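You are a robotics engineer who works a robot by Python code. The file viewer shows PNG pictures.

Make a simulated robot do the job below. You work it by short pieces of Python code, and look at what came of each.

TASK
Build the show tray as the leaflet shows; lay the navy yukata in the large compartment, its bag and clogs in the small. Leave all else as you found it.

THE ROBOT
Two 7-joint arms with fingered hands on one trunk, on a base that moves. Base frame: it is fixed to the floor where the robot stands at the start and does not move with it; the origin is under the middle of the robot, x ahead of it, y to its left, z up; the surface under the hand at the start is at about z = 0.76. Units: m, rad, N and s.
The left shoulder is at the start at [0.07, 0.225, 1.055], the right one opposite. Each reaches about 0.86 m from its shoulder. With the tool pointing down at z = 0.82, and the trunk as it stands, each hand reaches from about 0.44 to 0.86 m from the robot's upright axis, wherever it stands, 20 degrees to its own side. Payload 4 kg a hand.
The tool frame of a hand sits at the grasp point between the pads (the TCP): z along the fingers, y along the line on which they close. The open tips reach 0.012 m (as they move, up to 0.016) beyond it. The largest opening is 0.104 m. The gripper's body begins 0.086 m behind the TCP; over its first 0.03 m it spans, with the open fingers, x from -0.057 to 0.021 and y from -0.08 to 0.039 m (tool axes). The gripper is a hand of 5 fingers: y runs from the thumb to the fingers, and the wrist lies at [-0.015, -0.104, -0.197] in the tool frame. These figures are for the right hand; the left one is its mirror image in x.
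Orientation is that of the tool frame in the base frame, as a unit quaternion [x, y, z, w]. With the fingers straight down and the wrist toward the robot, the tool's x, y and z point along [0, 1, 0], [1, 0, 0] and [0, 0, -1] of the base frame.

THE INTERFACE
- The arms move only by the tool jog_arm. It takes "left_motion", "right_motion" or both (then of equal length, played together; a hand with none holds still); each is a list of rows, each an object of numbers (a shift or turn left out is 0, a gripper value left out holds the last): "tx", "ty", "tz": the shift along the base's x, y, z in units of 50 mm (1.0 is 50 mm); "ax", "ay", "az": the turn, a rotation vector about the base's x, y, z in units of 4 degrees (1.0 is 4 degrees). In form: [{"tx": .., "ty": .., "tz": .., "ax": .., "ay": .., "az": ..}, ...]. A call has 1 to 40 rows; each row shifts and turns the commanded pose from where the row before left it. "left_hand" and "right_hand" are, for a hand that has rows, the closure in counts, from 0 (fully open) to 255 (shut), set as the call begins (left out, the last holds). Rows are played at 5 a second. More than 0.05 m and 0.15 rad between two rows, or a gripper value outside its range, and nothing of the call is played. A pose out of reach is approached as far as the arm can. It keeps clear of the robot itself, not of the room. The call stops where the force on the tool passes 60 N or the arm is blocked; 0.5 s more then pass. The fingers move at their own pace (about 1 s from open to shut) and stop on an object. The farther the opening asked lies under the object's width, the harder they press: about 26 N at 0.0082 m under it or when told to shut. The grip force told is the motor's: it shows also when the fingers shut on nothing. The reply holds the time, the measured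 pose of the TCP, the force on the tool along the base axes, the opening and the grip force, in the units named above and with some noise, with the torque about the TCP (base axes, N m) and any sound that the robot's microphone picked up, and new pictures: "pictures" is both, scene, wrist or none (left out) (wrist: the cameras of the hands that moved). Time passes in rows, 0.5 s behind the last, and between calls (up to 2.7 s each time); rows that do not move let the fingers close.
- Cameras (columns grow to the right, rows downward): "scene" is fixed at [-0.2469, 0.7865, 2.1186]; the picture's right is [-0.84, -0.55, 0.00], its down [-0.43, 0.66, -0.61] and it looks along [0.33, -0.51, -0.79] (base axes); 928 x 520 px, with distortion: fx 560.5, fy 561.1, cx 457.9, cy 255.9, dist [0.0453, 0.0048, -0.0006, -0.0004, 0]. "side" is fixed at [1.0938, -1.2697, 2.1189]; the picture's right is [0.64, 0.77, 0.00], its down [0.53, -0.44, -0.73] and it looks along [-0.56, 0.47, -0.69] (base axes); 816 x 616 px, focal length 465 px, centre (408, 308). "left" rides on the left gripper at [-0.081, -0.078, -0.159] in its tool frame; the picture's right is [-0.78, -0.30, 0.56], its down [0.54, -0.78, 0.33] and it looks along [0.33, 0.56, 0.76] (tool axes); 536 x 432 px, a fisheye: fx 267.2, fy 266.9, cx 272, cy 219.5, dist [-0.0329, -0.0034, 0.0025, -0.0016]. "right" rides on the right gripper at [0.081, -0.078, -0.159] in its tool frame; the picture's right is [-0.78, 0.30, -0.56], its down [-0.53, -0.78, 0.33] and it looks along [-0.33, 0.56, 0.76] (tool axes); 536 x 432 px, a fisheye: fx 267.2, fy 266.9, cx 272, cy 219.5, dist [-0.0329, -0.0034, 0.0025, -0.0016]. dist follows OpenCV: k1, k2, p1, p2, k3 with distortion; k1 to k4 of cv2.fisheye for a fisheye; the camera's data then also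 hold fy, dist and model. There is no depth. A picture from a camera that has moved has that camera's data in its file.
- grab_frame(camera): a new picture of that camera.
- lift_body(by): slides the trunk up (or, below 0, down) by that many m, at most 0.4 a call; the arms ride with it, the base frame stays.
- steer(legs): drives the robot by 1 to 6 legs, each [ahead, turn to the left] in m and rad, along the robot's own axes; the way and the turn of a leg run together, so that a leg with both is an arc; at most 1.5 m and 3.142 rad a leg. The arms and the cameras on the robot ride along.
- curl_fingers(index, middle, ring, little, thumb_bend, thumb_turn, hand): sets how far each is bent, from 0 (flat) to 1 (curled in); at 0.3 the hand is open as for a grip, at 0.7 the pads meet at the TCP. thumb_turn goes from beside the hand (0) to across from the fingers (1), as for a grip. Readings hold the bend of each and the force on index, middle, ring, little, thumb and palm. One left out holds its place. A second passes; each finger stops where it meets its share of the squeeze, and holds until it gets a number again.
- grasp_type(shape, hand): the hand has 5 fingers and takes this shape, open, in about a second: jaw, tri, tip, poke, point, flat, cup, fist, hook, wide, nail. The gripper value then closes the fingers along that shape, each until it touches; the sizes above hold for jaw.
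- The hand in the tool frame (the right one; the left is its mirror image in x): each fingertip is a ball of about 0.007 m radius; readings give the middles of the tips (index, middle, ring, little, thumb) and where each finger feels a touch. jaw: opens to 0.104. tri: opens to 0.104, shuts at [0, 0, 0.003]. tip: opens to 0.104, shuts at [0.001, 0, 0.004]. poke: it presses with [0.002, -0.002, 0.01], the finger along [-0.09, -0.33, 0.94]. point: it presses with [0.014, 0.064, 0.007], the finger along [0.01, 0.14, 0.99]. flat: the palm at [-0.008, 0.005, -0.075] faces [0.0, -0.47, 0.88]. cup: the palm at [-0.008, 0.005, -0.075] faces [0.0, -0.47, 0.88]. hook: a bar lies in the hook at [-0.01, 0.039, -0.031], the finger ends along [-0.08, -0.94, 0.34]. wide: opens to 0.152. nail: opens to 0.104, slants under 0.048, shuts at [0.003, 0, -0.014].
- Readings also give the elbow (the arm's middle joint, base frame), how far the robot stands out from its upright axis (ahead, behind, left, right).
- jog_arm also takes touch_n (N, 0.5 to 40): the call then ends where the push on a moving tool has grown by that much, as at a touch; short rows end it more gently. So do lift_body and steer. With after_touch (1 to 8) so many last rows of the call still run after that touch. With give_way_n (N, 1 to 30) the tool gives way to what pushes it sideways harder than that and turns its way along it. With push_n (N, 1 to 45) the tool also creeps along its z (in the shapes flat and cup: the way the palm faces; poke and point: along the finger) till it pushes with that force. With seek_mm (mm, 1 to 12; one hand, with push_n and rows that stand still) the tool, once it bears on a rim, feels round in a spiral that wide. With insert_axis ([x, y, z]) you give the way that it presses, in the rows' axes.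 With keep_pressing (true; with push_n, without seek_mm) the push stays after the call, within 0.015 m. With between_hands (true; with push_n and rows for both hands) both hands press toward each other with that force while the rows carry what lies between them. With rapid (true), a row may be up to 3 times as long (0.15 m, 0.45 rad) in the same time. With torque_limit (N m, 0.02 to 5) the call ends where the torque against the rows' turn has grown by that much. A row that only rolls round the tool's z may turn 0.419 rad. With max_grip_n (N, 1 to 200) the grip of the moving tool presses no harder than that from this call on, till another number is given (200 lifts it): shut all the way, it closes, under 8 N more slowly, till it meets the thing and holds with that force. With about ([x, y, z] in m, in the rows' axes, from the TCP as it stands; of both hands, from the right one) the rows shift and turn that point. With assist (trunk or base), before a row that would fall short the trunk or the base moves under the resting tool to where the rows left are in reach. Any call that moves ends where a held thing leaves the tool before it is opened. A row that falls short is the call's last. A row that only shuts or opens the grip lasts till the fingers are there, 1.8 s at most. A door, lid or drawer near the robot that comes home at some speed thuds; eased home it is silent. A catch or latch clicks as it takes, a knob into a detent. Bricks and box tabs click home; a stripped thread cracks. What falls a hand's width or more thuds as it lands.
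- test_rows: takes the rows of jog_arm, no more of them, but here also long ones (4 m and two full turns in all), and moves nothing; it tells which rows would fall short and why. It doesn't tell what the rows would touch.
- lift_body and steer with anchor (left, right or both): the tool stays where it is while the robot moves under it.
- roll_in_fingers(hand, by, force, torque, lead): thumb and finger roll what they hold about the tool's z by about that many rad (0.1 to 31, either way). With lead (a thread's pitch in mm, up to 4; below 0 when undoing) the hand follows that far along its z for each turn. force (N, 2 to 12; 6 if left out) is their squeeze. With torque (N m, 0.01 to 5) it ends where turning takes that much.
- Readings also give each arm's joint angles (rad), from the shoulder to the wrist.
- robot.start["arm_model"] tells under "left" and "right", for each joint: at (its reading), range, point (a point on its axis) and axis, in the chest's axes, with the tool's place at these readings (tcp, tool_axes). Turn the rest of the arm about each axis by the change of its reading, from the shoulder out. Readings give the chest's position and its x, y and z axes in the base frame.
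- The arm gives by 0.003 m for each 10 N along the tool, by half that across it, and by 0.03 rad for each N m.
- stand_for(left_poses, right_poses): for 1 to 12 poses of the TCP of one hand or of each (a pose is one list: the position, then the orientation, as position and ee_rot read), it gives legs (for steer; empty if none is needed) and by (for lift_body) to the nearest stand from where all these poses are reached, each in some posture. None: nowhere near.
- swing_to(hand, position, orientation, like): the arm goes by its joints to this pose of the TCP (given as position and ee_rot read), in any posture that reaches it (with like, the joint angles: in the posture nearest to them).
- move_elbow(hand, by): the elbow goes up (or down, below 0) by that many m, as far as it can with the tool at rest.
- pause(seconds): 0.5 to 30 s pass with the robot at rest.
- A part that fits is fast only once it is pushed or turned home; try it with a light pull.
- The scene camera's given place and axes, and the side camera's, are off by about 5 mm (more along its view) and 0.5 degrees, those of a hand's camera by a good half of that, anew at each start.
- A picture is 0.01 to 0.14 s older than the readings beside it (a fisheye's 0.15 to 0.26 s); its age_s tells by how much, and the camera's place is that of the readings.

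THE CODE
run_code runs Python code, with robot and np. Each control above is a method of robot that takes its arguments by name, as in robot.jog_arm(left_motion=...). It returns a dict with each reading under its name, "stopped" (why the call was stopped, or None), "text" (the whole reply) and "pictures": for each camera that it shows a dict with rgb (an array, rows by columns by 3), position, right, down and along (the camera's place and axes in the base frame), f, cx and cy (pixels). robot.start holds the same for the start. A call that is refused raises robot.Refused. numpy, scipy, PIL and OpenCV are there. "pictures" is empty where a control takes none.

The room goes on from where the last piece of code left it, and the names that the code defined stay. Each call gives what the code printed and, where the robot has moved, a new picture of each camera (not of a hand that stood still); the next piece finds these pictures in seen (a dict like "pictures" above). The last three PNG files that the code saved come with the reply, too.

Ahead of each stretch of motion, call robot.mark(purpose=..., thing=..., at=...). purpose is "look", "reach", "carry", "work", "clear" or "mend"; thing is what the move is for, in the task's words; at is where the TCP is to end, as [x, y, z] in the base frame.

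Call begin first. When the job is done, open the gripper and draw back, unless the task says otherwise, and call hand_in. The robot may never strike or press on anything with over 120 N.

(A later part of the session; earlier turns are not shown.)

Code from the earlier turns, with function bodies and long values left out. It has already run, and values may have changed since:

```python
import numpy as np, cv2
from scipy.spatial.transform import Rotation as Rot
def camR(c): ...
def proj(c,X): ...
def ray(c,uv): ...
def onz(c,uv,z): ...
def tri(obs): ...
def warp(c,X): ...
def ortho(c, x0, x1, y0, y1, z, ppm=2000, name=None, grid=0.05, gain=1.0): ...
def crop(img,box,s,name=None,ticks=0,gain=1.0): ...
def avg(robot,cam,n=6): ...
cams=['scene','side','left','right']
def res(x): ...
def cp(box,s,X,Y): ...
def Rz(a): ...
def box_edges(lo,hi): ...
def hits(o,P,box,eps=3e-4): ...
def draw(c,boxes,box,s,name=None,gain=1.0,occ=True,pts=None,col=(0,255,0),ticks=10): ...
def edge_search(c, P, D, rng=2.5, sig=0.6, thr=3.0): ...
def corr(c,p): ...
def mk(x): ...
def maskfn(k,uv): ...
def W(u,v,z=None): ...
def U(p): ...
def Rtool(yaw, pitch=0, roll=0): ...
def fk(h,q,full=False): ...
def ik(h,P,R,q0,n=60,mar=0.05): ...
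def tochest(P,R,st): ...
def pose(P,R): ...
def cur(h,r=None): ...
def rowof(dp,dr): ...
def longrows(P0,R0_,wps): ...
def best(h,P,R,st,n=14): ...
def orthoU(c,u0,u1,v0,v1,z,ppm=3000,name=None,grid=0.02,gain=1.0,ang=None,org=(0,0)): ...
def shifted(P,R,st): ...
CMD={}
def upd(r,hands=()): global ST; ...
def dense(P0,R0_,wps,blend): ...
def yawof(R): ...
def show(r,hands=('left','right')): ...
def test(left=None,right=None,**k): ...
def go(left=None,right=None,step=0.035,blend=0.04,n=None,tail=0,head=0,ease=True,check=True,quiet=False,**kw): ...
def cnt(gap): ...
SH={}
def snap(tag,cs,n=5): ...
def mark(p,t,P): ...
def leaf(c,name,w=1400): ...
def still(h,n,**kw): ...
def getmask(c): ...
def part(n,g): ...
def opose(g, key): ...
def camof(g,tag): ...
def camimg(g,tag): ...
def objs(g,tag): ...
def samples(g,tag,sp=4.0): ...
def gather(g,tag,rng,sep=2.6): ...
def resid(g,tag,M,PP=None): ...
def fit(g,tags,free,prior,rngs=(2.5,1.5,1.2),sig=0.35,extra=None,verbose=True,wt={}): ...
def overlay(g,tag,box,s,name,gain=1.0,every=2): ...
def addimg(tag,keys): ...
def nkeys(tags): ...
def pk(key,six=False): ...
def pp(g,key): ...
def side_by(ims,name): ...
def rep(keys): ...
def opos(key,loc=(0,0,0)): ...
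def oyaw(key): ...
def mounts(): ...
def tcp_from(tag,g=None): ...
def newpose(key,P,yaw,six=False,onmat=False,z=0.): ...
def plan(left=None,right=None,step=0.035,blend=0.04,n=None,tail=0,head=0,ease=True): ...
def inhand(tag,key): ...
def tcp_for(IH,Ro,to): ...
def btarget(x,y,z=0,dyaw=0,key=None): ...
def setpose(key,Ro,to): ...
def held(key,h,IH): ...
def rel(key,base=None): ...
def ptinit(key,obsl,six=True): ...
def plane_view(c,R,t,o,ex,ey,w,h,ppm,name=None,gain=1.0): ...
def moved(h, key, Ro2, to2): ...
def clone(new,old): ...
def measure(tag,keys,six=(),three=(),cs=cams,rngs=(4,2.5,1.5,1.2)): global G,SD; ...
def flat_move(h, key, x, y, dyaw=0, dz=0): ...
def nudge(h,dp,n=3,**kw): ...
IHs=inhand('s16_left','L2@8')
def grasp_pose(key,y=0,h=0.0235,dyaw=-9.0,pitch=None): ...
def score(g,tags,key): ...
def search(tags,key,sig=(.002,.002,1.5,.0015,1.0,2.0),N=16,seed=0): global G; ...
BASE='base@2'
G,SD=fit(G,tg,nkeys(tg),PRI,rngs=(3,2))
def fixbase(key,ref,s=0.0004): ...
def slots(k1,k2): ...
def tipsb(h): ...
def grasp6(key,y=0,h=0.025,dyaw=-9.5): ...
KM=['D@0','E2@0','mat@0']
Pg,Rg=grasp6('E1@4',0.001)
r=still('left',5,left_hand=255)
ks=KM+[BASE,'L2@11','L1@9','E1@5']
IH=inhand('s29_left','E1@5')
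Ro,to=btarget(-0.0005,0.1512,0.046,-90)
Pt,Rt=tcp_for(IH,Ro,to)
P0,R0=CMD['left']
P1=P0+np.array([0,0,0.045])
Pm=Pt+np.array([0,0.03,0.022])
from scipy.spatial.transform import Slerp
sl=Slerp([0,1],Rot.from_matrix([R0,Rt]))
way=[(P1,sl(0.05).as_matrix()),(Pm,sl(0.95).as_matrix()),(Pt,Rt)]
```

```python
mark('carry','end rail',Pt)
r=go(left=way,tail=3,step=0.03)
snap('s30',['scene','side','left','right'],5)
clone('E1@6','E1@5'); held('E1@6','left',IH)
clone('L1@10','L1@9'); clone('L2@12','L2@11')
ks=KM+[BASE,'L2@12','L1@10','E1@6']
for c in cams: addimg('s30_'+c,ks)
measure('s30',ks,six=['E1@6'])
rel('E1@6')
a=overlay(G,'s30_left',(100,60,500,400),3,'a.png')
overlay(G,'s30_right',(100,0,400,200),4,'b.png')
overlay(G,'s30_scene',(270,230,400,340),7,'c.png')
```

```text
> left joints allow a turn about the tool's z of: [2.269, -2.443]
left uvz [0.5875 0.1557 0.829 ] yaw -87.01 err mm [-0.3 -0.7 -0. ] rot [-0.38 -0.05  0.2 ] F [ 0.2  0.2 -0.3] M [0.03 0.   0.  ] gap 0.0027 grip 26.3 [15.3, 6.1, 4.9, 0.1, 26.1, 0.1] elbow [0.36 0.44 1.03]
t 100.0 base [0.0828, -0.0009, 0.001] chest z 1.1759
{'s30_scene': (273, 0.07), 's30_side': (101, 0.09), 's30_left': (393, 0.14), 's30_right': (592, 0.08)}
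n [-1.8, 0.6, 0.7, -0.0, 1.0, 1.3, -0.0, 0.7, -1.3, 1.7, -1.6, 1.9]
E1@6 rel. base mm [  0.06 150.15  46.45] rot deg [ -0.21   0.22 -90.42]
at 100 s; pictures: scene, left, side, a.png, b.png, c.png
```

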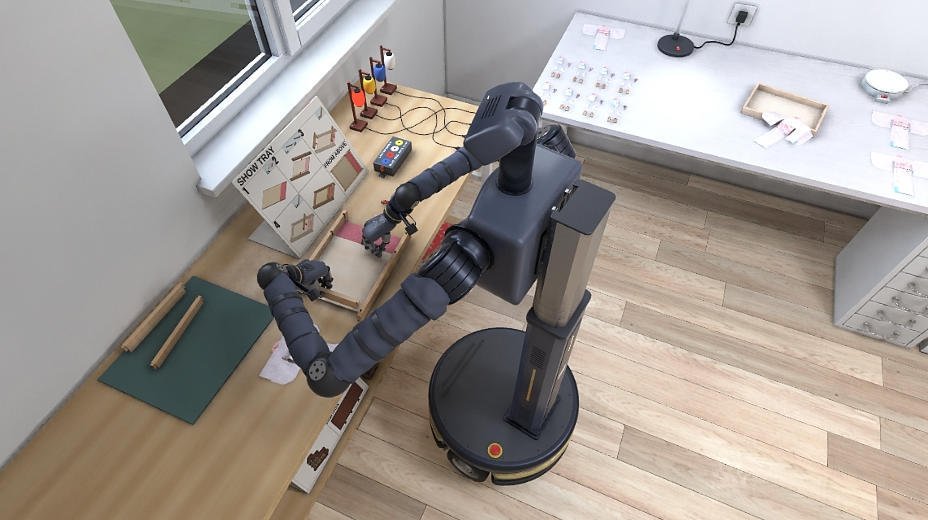

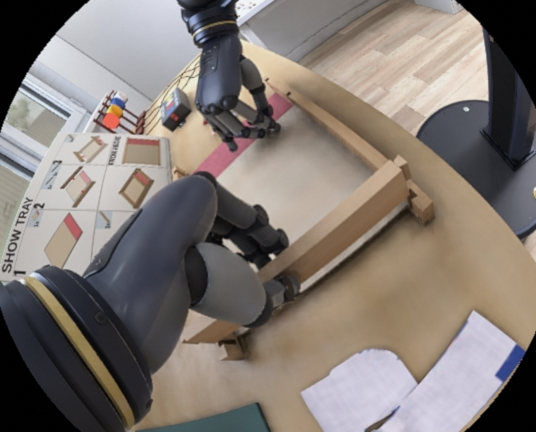

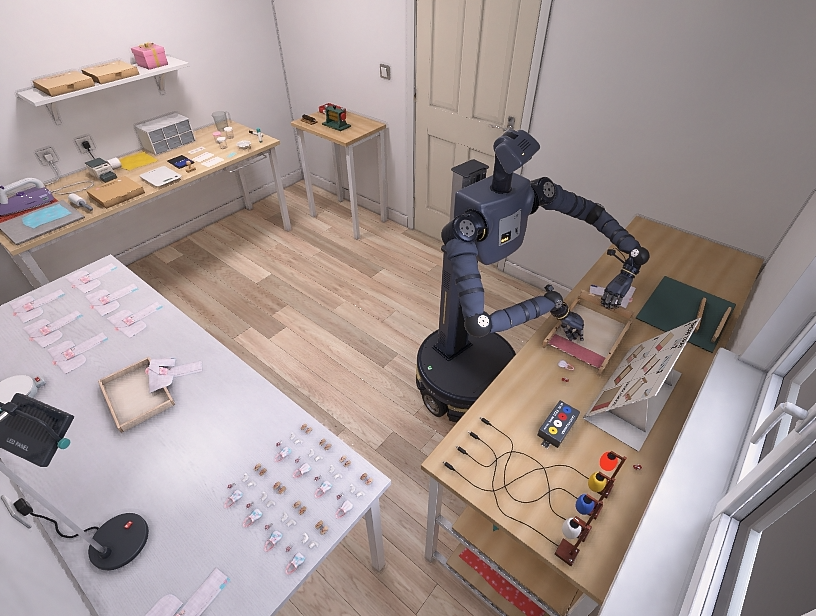

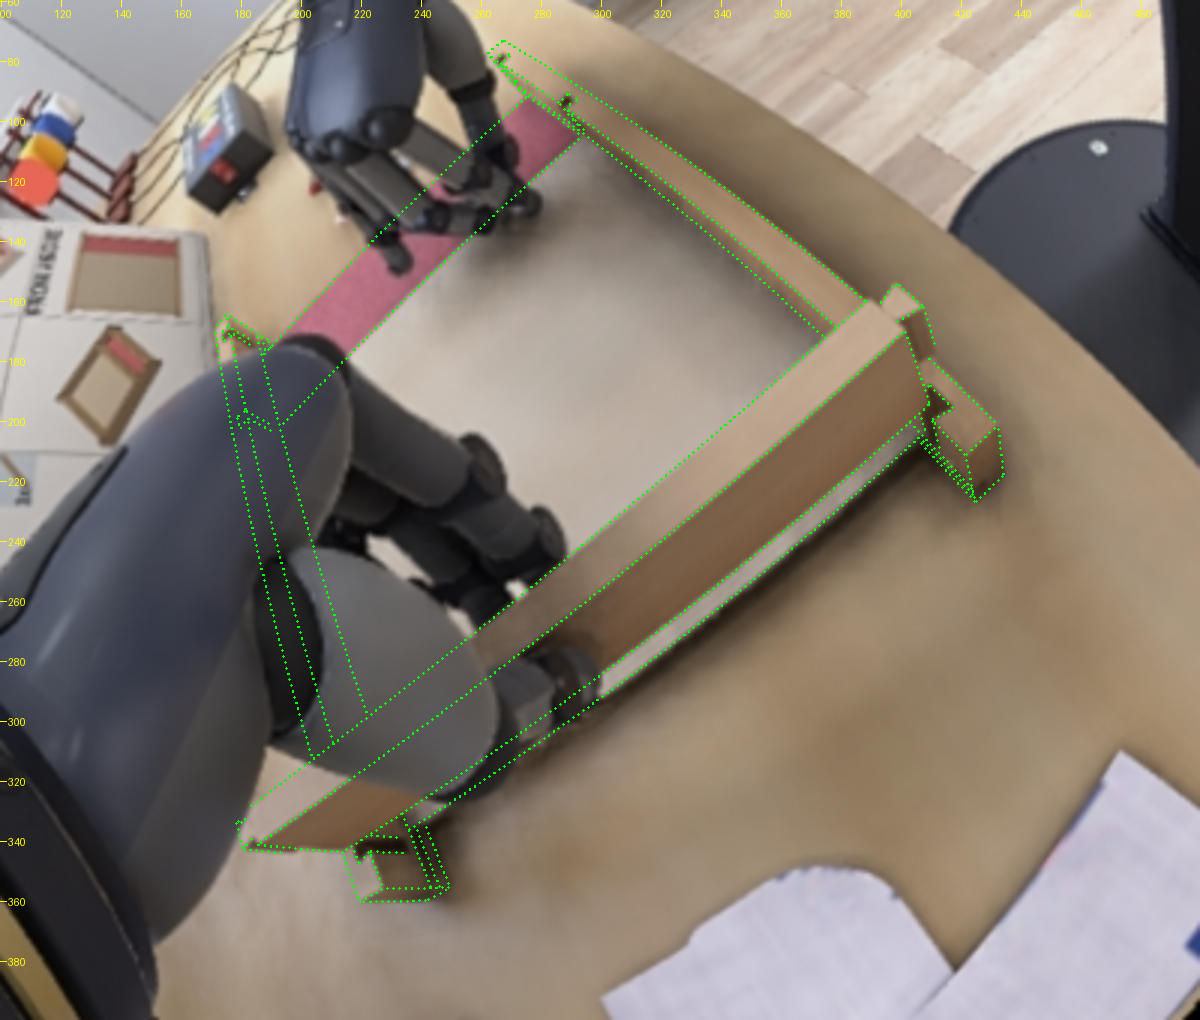

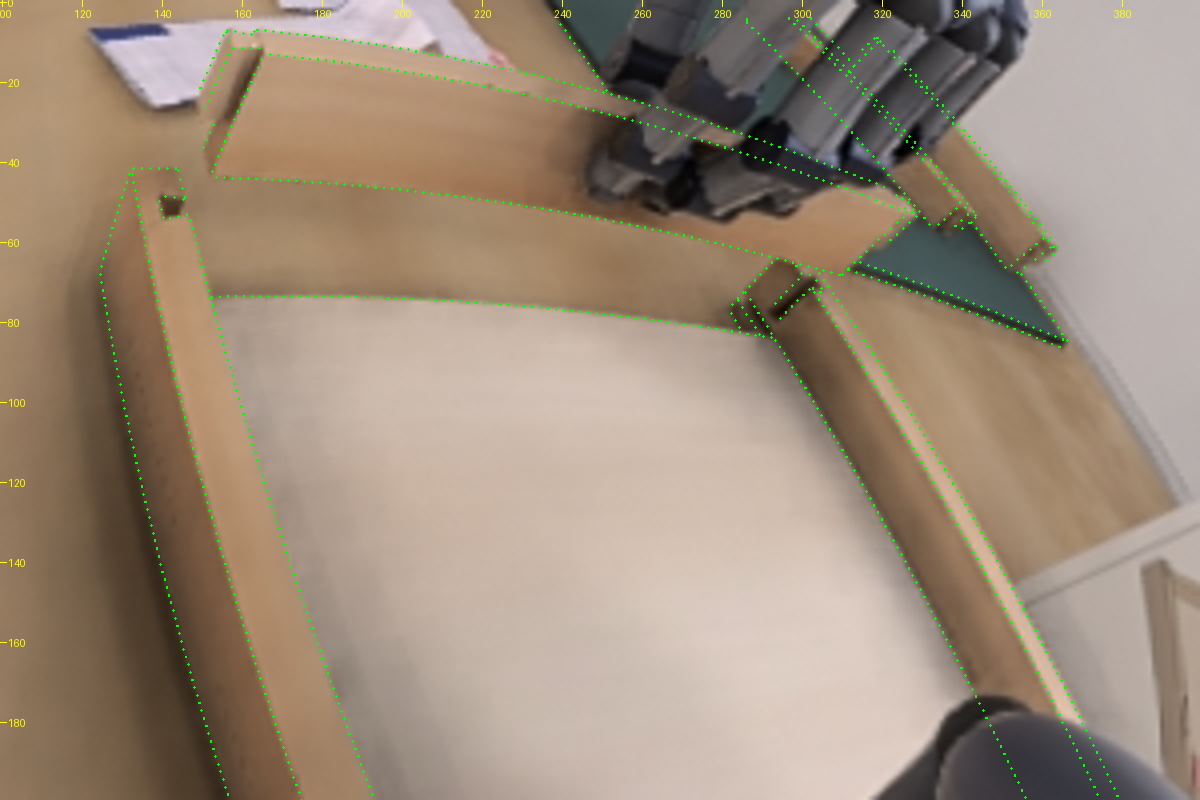

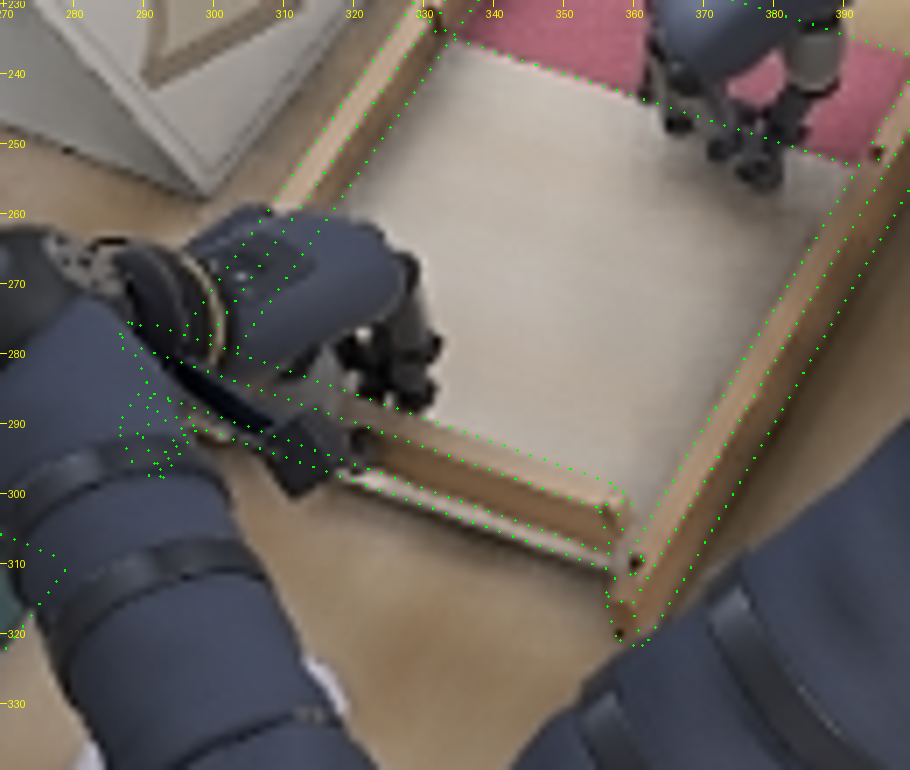

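```python
def endrel(key,k1,k2,y):
    # ends of an end rail (tenon roots, at the bottom of the tenon and bottom of the body) against the slots' mouths, in the base board's axes
    Rb,tb=opose(G,BASE); Rb=Rz(np.arctan2(Rb[1,0],Rb[0,0])); L=G['Le']/2; H=G['Hd'] if key.startswith('D') else G['H']
    sa=opos(k1,(-G['th']/2,y,G['H'])); sb=opos(k2,(G['th']/2,y,G['H'])); out={}
    for z,nm in((0,'body bottom'),(H-0.02,'tenon bottom')):
        e=[opos(key,(0,s*L,z)) for s in(-1,1)]; e.sort(key=lambda p:-(p@Rb[:,0]))
        a=Rb.T@(e[0]-sa); b=Rb.T@(e[1]-sb); out[nm]=(a,b)
        print(nm,'back',np.round(a*1000,2),'front',np.round(b*1000,2))
    return out
measure('s30',ks,six=['E1@6','L1@10','L2@12'],rngs=(1.5,1.2,1.2))
for k in ['E1@6','L1@10','L2@12']: rel(k); print({a:round(float(SD[k+'.'+a])*1000,2) for a in('x','y','z','a','rx','ry')})
slots('L1@10','L2@12')
endrel('E1@6','L1@10','L2@12',G['se'])
side_by([overlay(G,'s30_left',(380,145,445,235),10,None,1.2,4),overlay(G,'s30_left',(170,310,260,370),10,None,1.5,4)],'a.png')
side_by([crop(SH['s30_left'],(380,145,445,235),10,None,10,1.2),crop(SH['s30_left'],(170,310,260,370),10,None,10,1.5)],'b.png')
side_by([crop(SH['s30_right'],(120,0,185,75),10,None,10,1.2),crop(SH['s30_right'],(275,35,345,95),10,None,10,1.5)],'c.png')
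```

```text
{'s30_scene': (274, 0.07), 's30_side': (101, 0.09), 's30_left': (394, 0.13), 's30_right': (589, 0.09)}
n [-1.7, 0.3, 0.4, 0.5, 0.5, 1.7, 0.1, 0.8, -1.3, 1.0, -0.8, 2.8]
E1@6 rel. base mm [ -0.27 150.18  46.55] rot deg [ -0.14   0.26 -90.36]
{'x': 0.15, 'y': 0.08, 'z': 0.11, 'a': 0.79, 'rx': 1.19, 'ry': 2.0}
L1@10 rel. base mm [110.46   0.58   0.63] rot deg [-0.19  0.32 -0.07]
{'x': 0.24, 'y': 0.15, 'z': 0.2, 'a': 1.14, 'rx': 1.46, 'ry': 6.93}
L2@12 rel. base mm [-112.04    0.25    0.88] rot deg [-0.11  0.12  0.02]
{'x': 0.15, 'y': 0.1, 'z': 0.16, 'a': 0.52, 'rx': 0.83, 'ry': 1.72}
right back [ 104.46 -150.31   34.7 ] front [-105.91 -150.69   34.69] span 210.36 dy 0.38
div back [104.55 -71.22  34.43] front [-105.94  -71.6    34.54] span 210.49 dy 0.38
left back [104.83 151.71  33.68] front [-106.03  151.33   34.11] span 210.86 dy 0.38
body bottom back [ 0.01 -2.2  12.4 ] front [ 0.65 -0.49 12.91]
tenon bottom back [ 0.07 -2.22 25.94] front [ 0.71 -0.51 26.44]
at 100 s; pictures: a.png, b.png, c.png
```

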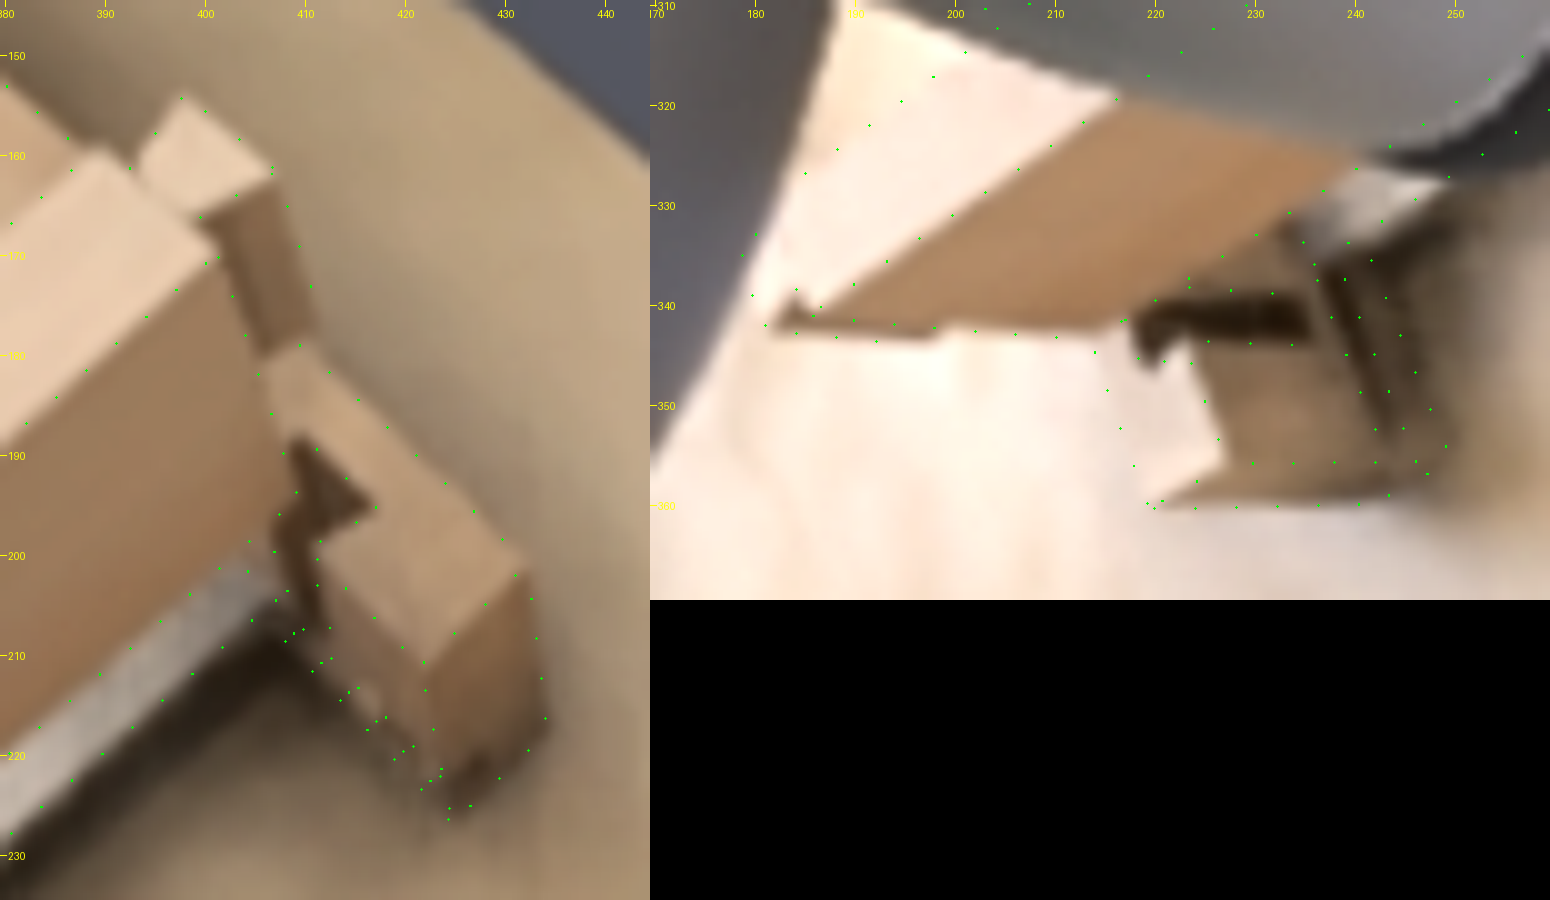

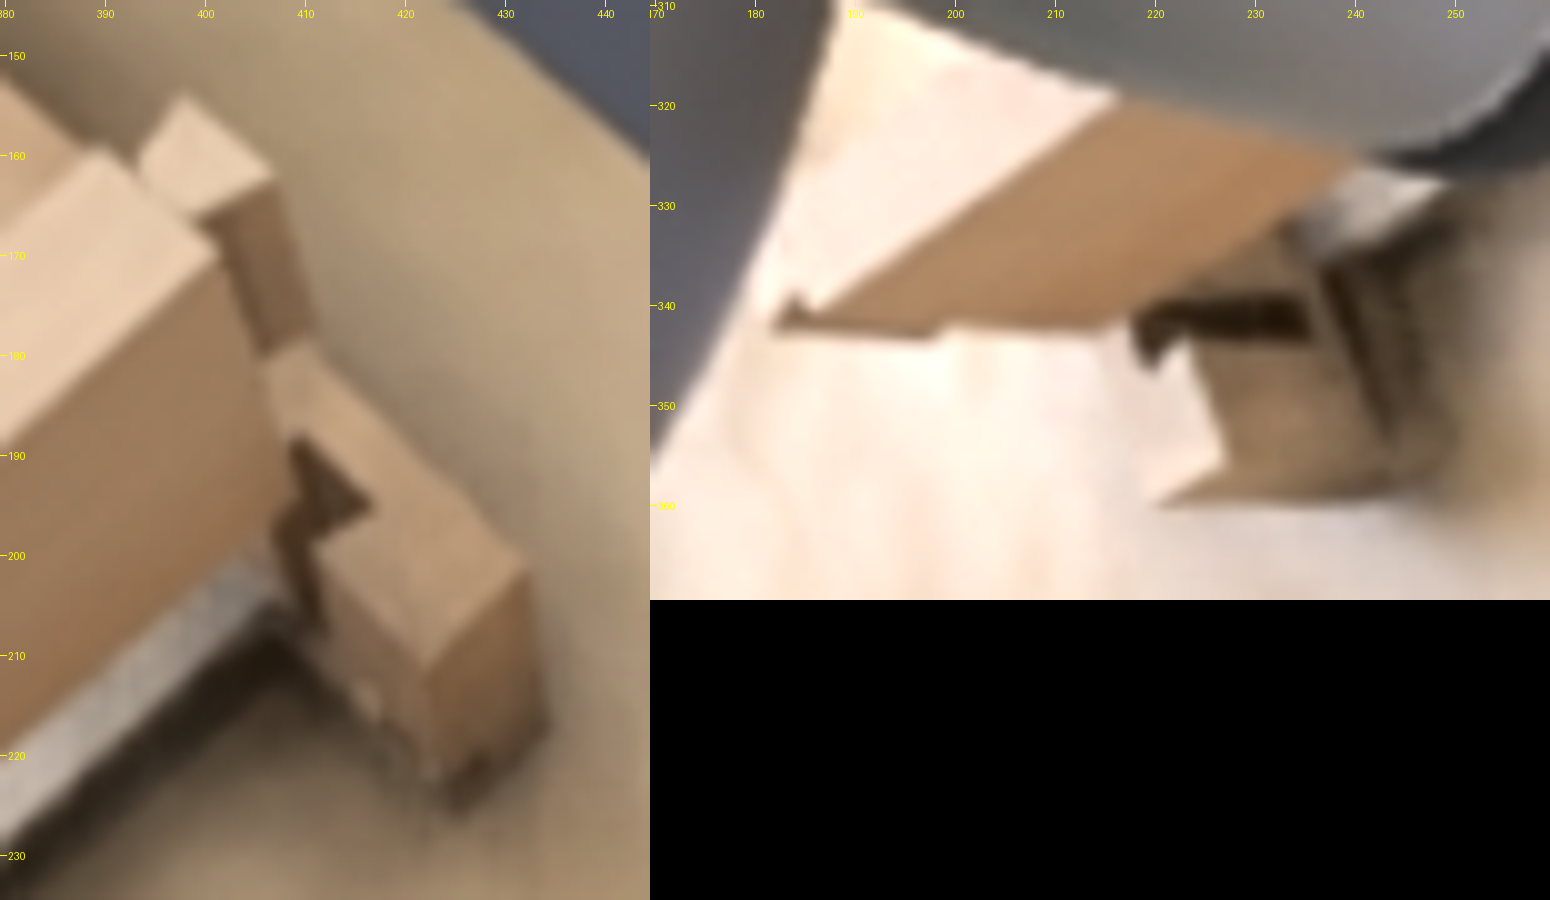

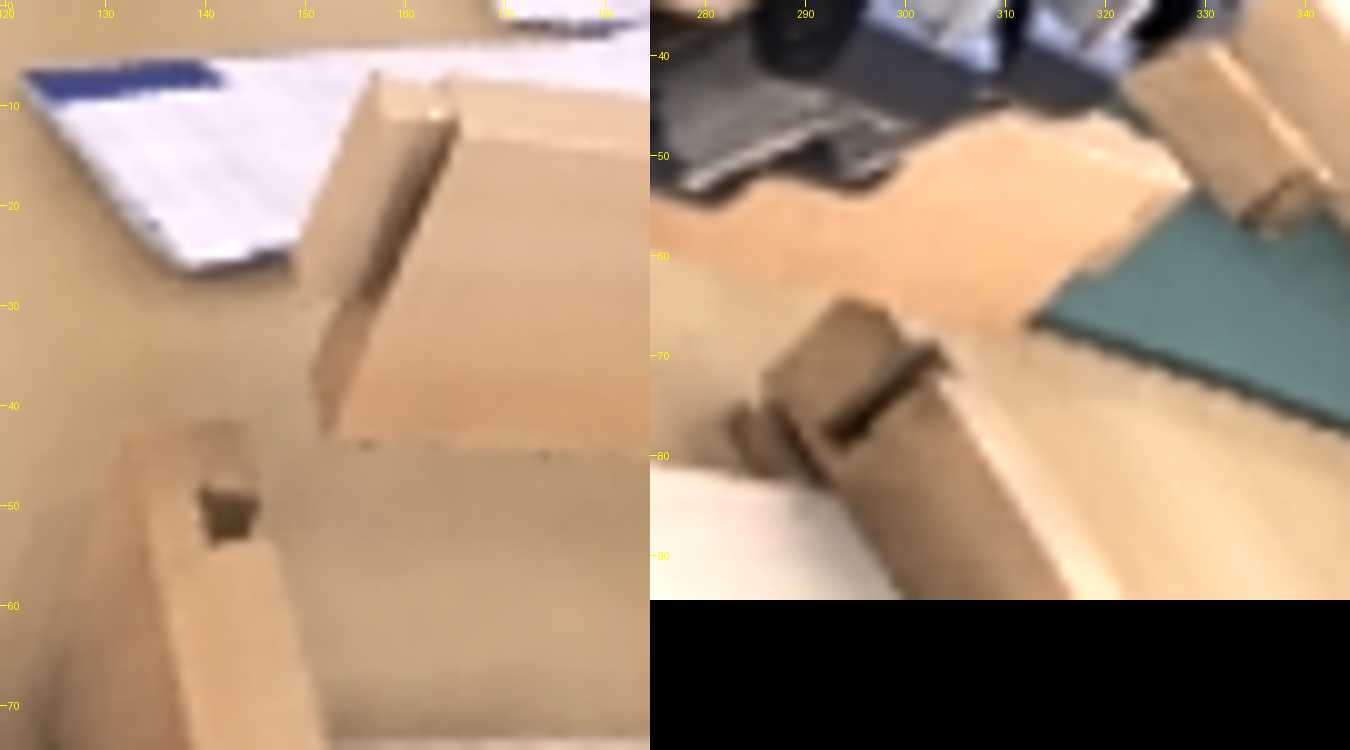

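```python
def slot_target(k1,k2,y,zb,sign=-1,dx=0,dy=0,tilt=0):
    # pose of an end rail centred on both slots, its bottom zb above the long rails' top
    sa=opos(k1,(-G['th']/2,y,G['H'])); sb=opos(k2,(G['th']/2,y,G['H'])); d=sa-sb; a=np.arctan2(d[1],d[0])
    t=(sa+sb)/2+Rz(a)@np.array([dx,dy,zb]); R=Rz(a)@Rot.from_euler('y',tilt,degrees=True).as_matrix()@Rz(sign*np.pi/2)
    return R,t
Ro,to=slot_target('L1@10','L2@12',G['se'],0.002)
P,R=moved('left','E1@6',Ro,to)
print((P-CMD['left'][0])*1000)
IH=inhand('s30_left','E1@6')
mark('carry','end rail',P)
r=go(left=[(P,R)],n=3,tail=3,check=False)
def remeasure(tag,h,name,y,others=(),six_rails=True,cs=None):
    global CUR
    cs=cs or cams
    snap(tag,cs,5)
    new={}
    for nme in (name,'L1','L2'):
        o=CUR[nme]; k='%s@%s'%(nme,tag); clone(k,o); new[nme]=k
    if h: held(new[name],h,IHs[h])
    CUR.update(new)
    ks=list(KM)+[BASE]+[CUR[o] for o in others]+[new['L2'],new['L1'],new[name]]
    for c in cs: addimg(tag+'_'+c,ks)
    measure(tag,ks,six=[new[name]],cs=cs,rngs=(3,2,1.5))
    if six_rails: measure(tag,ks,six=list(new.values()),cs=cs,rngs=(1.5,1.2,1.2))
    for k in new.values(): rel(k)
    if h: IHs[h]=inhand(tag+'_'+h,new[name])
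    return endrel(new[name],new['L1'],new['L2'],y)
CUR={'E1':'E1@6','L1':'L1@10','L2':'L2@12','E2':'E2@0','D':'D@0'}
IHs={'left':IH}
o=remeasure('s31','left','E1',G['se'])
side_by([overlay(G,'s31_left',(380,145,445,235),10,None,1.2,2),overlay(G,'s31_left',(170,310,260,370),10,None,1.2,2)],'a.png')
side_by([crop(SH['s31_right'],(120,0,185,75),10,None,10,1.0),crop(SH['s31_right'],(275,35,345,95),10,None,10,1.0)],'c.png')
```

```text
[ -0.7044   1.2741 -10.645 ]
  > left joints allow a turn about the tool's z of: [2.269, -3.491]
left uvz [0.5884 0.157  0.8185] yaw -86.44 err mm [ 1.1 -0.8  0.1] rot [-0.45  0.13  0.31] F [ 0.7 -0.  -1.2] M [ 0.02 -0.01  0.02] gap 0.0027 grip 25.8 [15.4, 6.0, 5.0, 0.0, 26.3, 0.0] elbow [0.35 0.44 1.02]
t 101.3 base [0.0828, -0.0009, 0.001] chest z 1.1759
{'s31_scene': (279, 0.11), 's31_side': (104, 0.12), 's31_left': (341, 0.15), 's31_right': (574, 0.13)}
n [-1.8, 0.4, -0.2, -0.0, 0.6, 3.3, 0.2, 1.0, -1.3, 0.8, -0.6, 2.8]
{'s31_scene': (273, 0.07), 's31_side': (104, 0.09), 's31_left': (341, 0.13), 's31_right': (572, 0.09)}
n [-1.7, 0.6, -0.1, -0.4, 1.0, 3.0, 0.1, 0.9, -1.3, 0.8, -1.0, 2.9]
E1@s31 rel. base mm [  0.44 152.19  36.39] rot deg [  0.12   0.4  -89.79]
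L1@s31 rel. base mm [110.4    0.42   0.67] rot deg [-0.15  0.34 -0.02]
L2@s31 rel. base mm [-112.02    0.34    0.8 ] rot deg [-0.17  0.12  0.01]
body bottom back [0.92 1.04 2.23] front [1.3  0.36 2.84]
tenon bottom back [ 0.96  0.96 15.76] front [ 1.35  0.28 16.37]
at 101 s; pictures: scene, left, side, a.png, c.png
```

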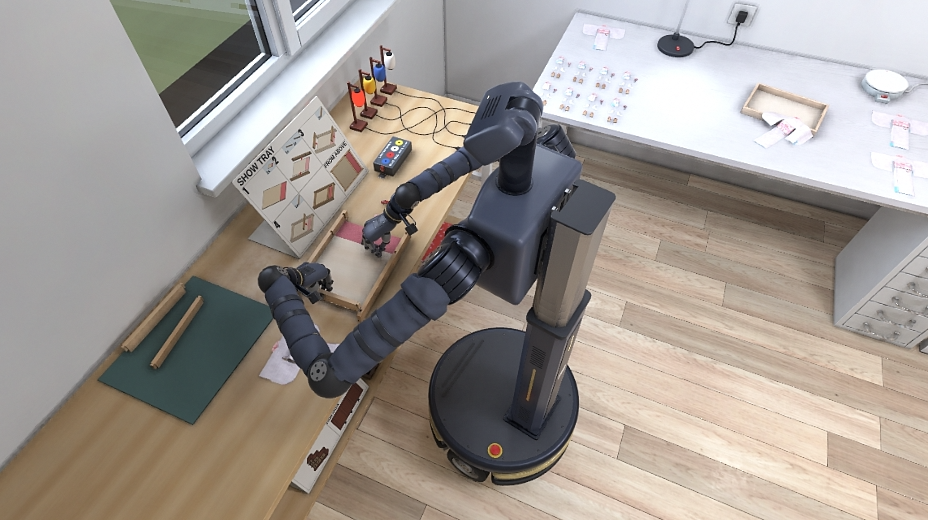

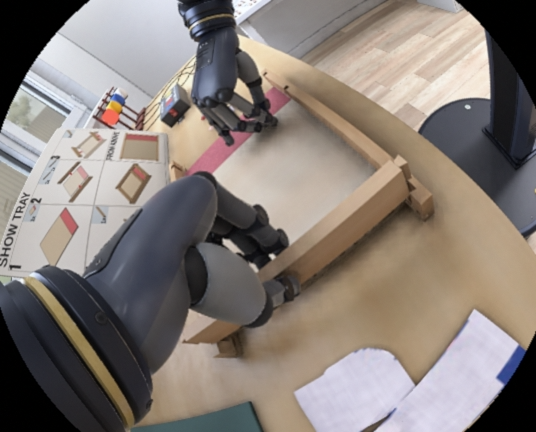

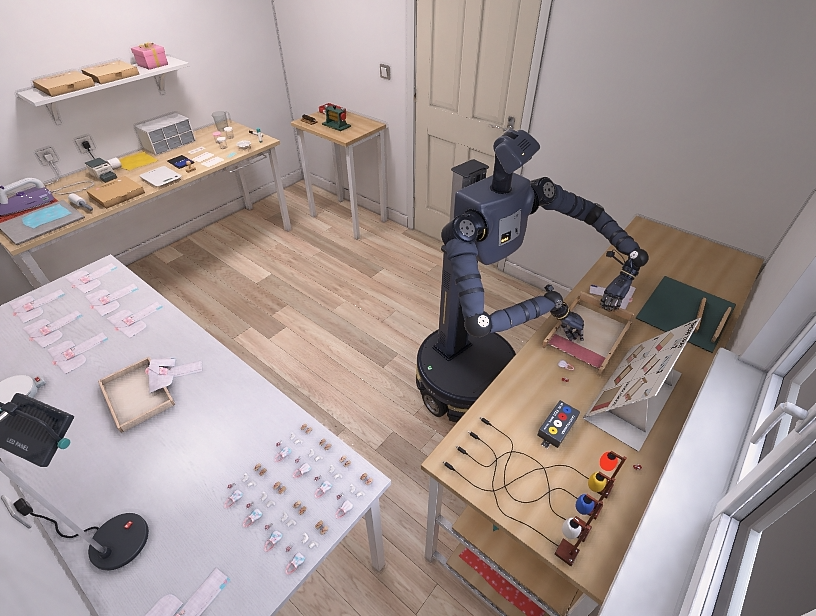

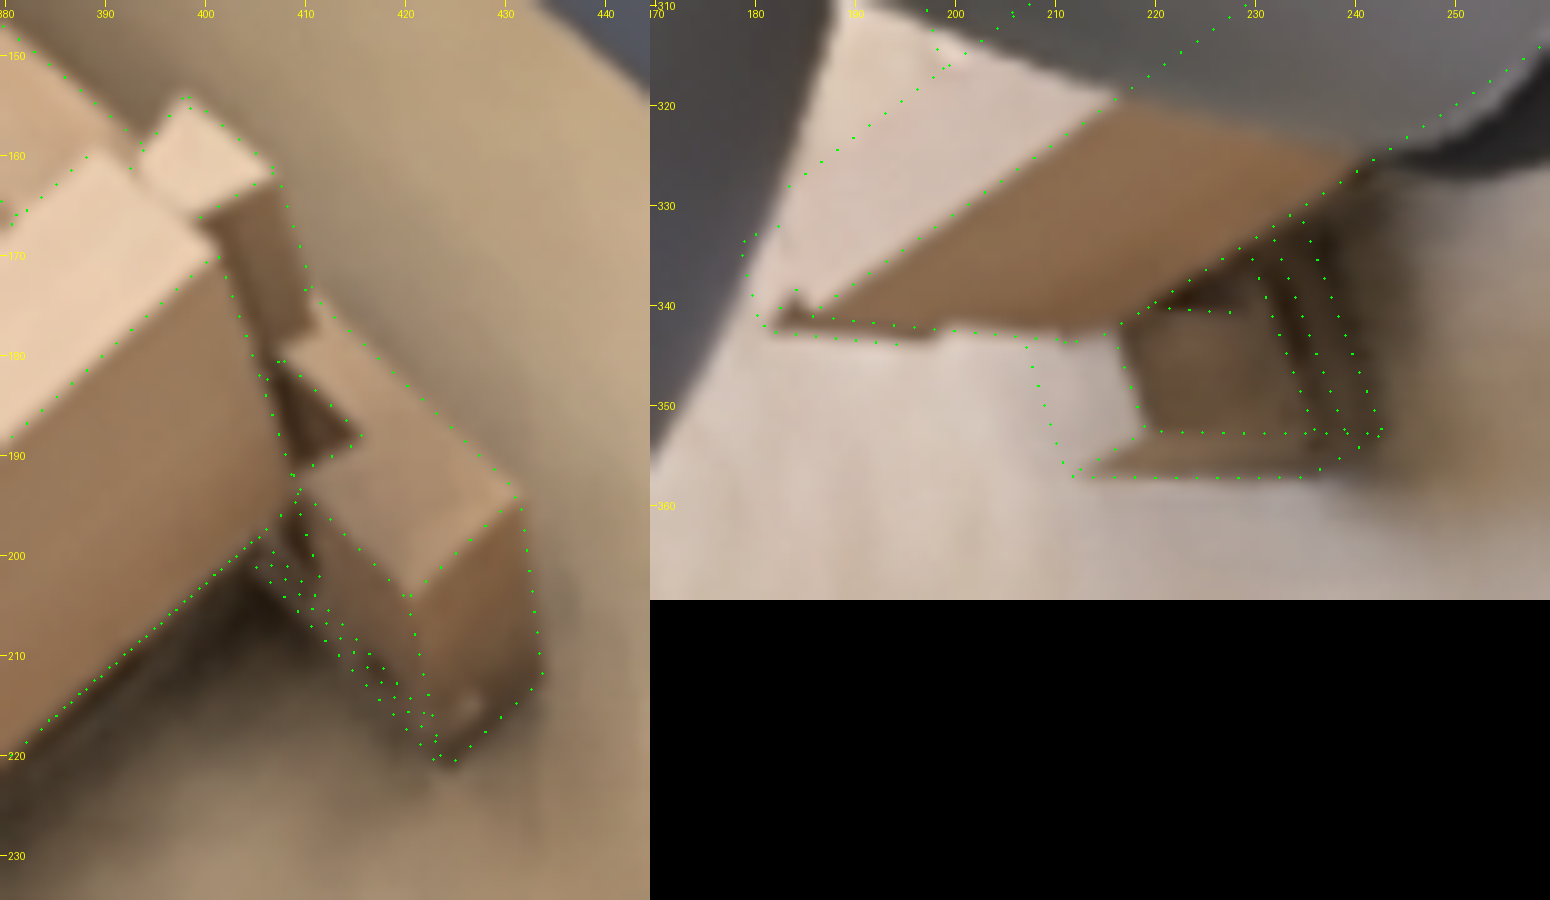

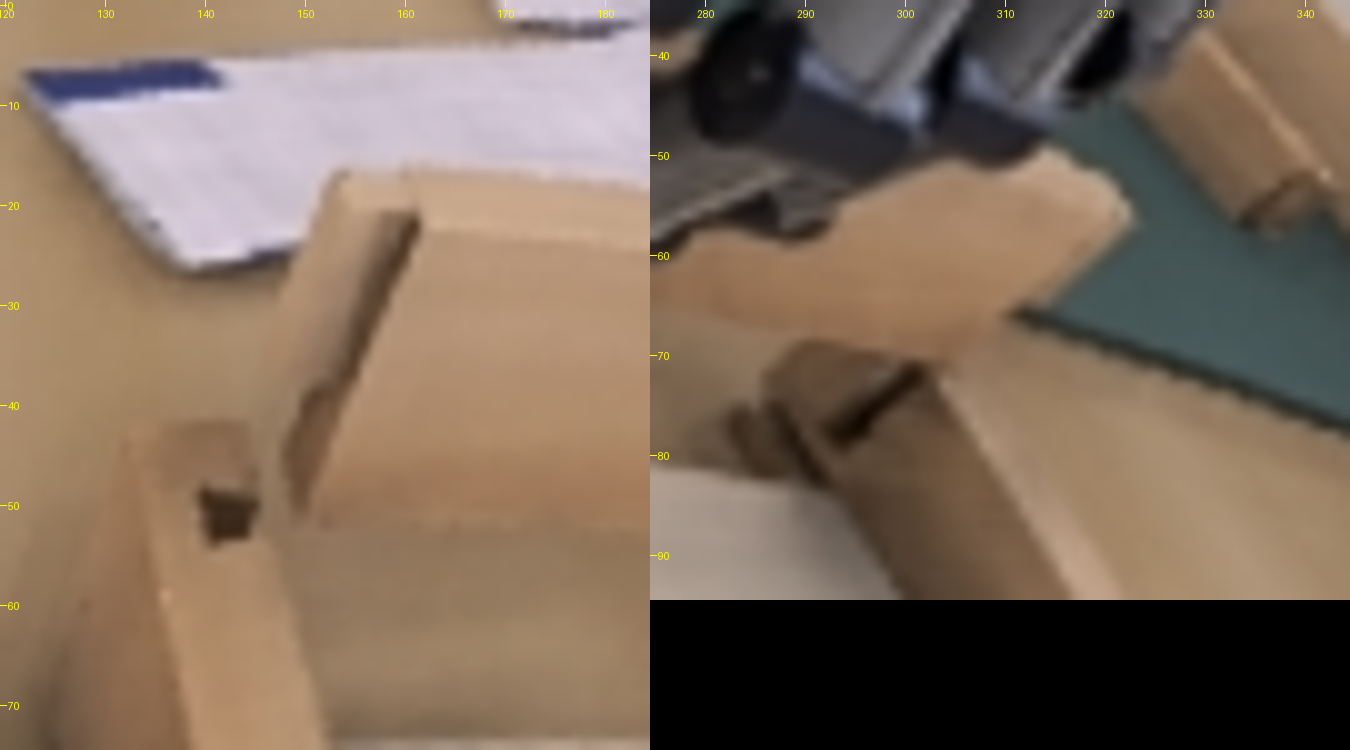

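```python
Ro,to=slot_target(CUR['L1'],CUR['L2'],G['se'],0.0012)
P,R=moved('left',CUR['E1'],Ro,to)
print((P-CMD['left'][0])*1000)
r=go(left=[(P,R)],n=1,tail=2,check=False)
o=remeasure('s32','left','E1',G['se'])
side_by([overlay(G,'s32_left',(380,145,445,235),10,None,1.2,2),overlay(G,'s32_left',(170,310,260,370),10,None,1.2,2)],'a.png')
side_by([overlay(G,'s32_right',(120,0,185,75),10,None,1.0,2),overlay(G,'s32_right',(275,35,345,95),10,None,1.0,2)],'c.png')
```

```text
[-1.0435 -0.8054 -1.3211]
  > left joints allow a turn about the tool's z of: [2.269, -2.618]
left uvz [0.5875 0.1577 0.817 ] yaw -86.90 err mm [ 1.4  0.5 -0.1] rot [-0.03  0.17  0.04] F [-0.3 -0.  -0.9] M [-0.02 -0.04 -0.01] gap 0.0026 grip 26.3 [15.6, 5.6, 5.3, 0.1, 26.4, 0.0] elbow [0.35 0.44 1.02]
t 102.0 base [0.0828, -0.0009, 0.001] chest z 1.1759
{'s32_scene': (287, 0.11), 's32_side': (105, 0.12), 's32_left': (337, 0.13), 's32_right': (582, 0.13)}
n [-0.6, 1.3, -0.9, 0.3, 0.5, 2.5, 0.0, 0.8, -1.3, 0.9, -1.3, 3.0]
{'s32_scene': (285, 0.07), 's32_side': (105, 0.09), 's32_left': (332, 0.13), 's32_right': (577, 0.09)}
n [-0.6, 1.1, -0.8, 0.7, 0.4, 2.9, 0.1, 0.8, -1.3, 0.9, -1.1, 2.7]
E1@s32 rel. base mm [ -0.52 152.21  34.84] rot deg [  0.09   0.33 -90.25]
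L1@s32 rel. base mm [110.38   0.38   0.68] rot deg [-0.11  0.26  0.03]
L2@s32 rel. base mm [-111.97    0.14    0.77] rot deg [-0.1   0.11  0.02]
body bottom back [0.14 0.3  0.61] front [0.33 1.46 1.08]
tenon bottom back [ 0.18  0.24 14.15] front [ 0.36  1.4  14.61]
at 102 s; pictures: scene, side, a.png, c.png
```

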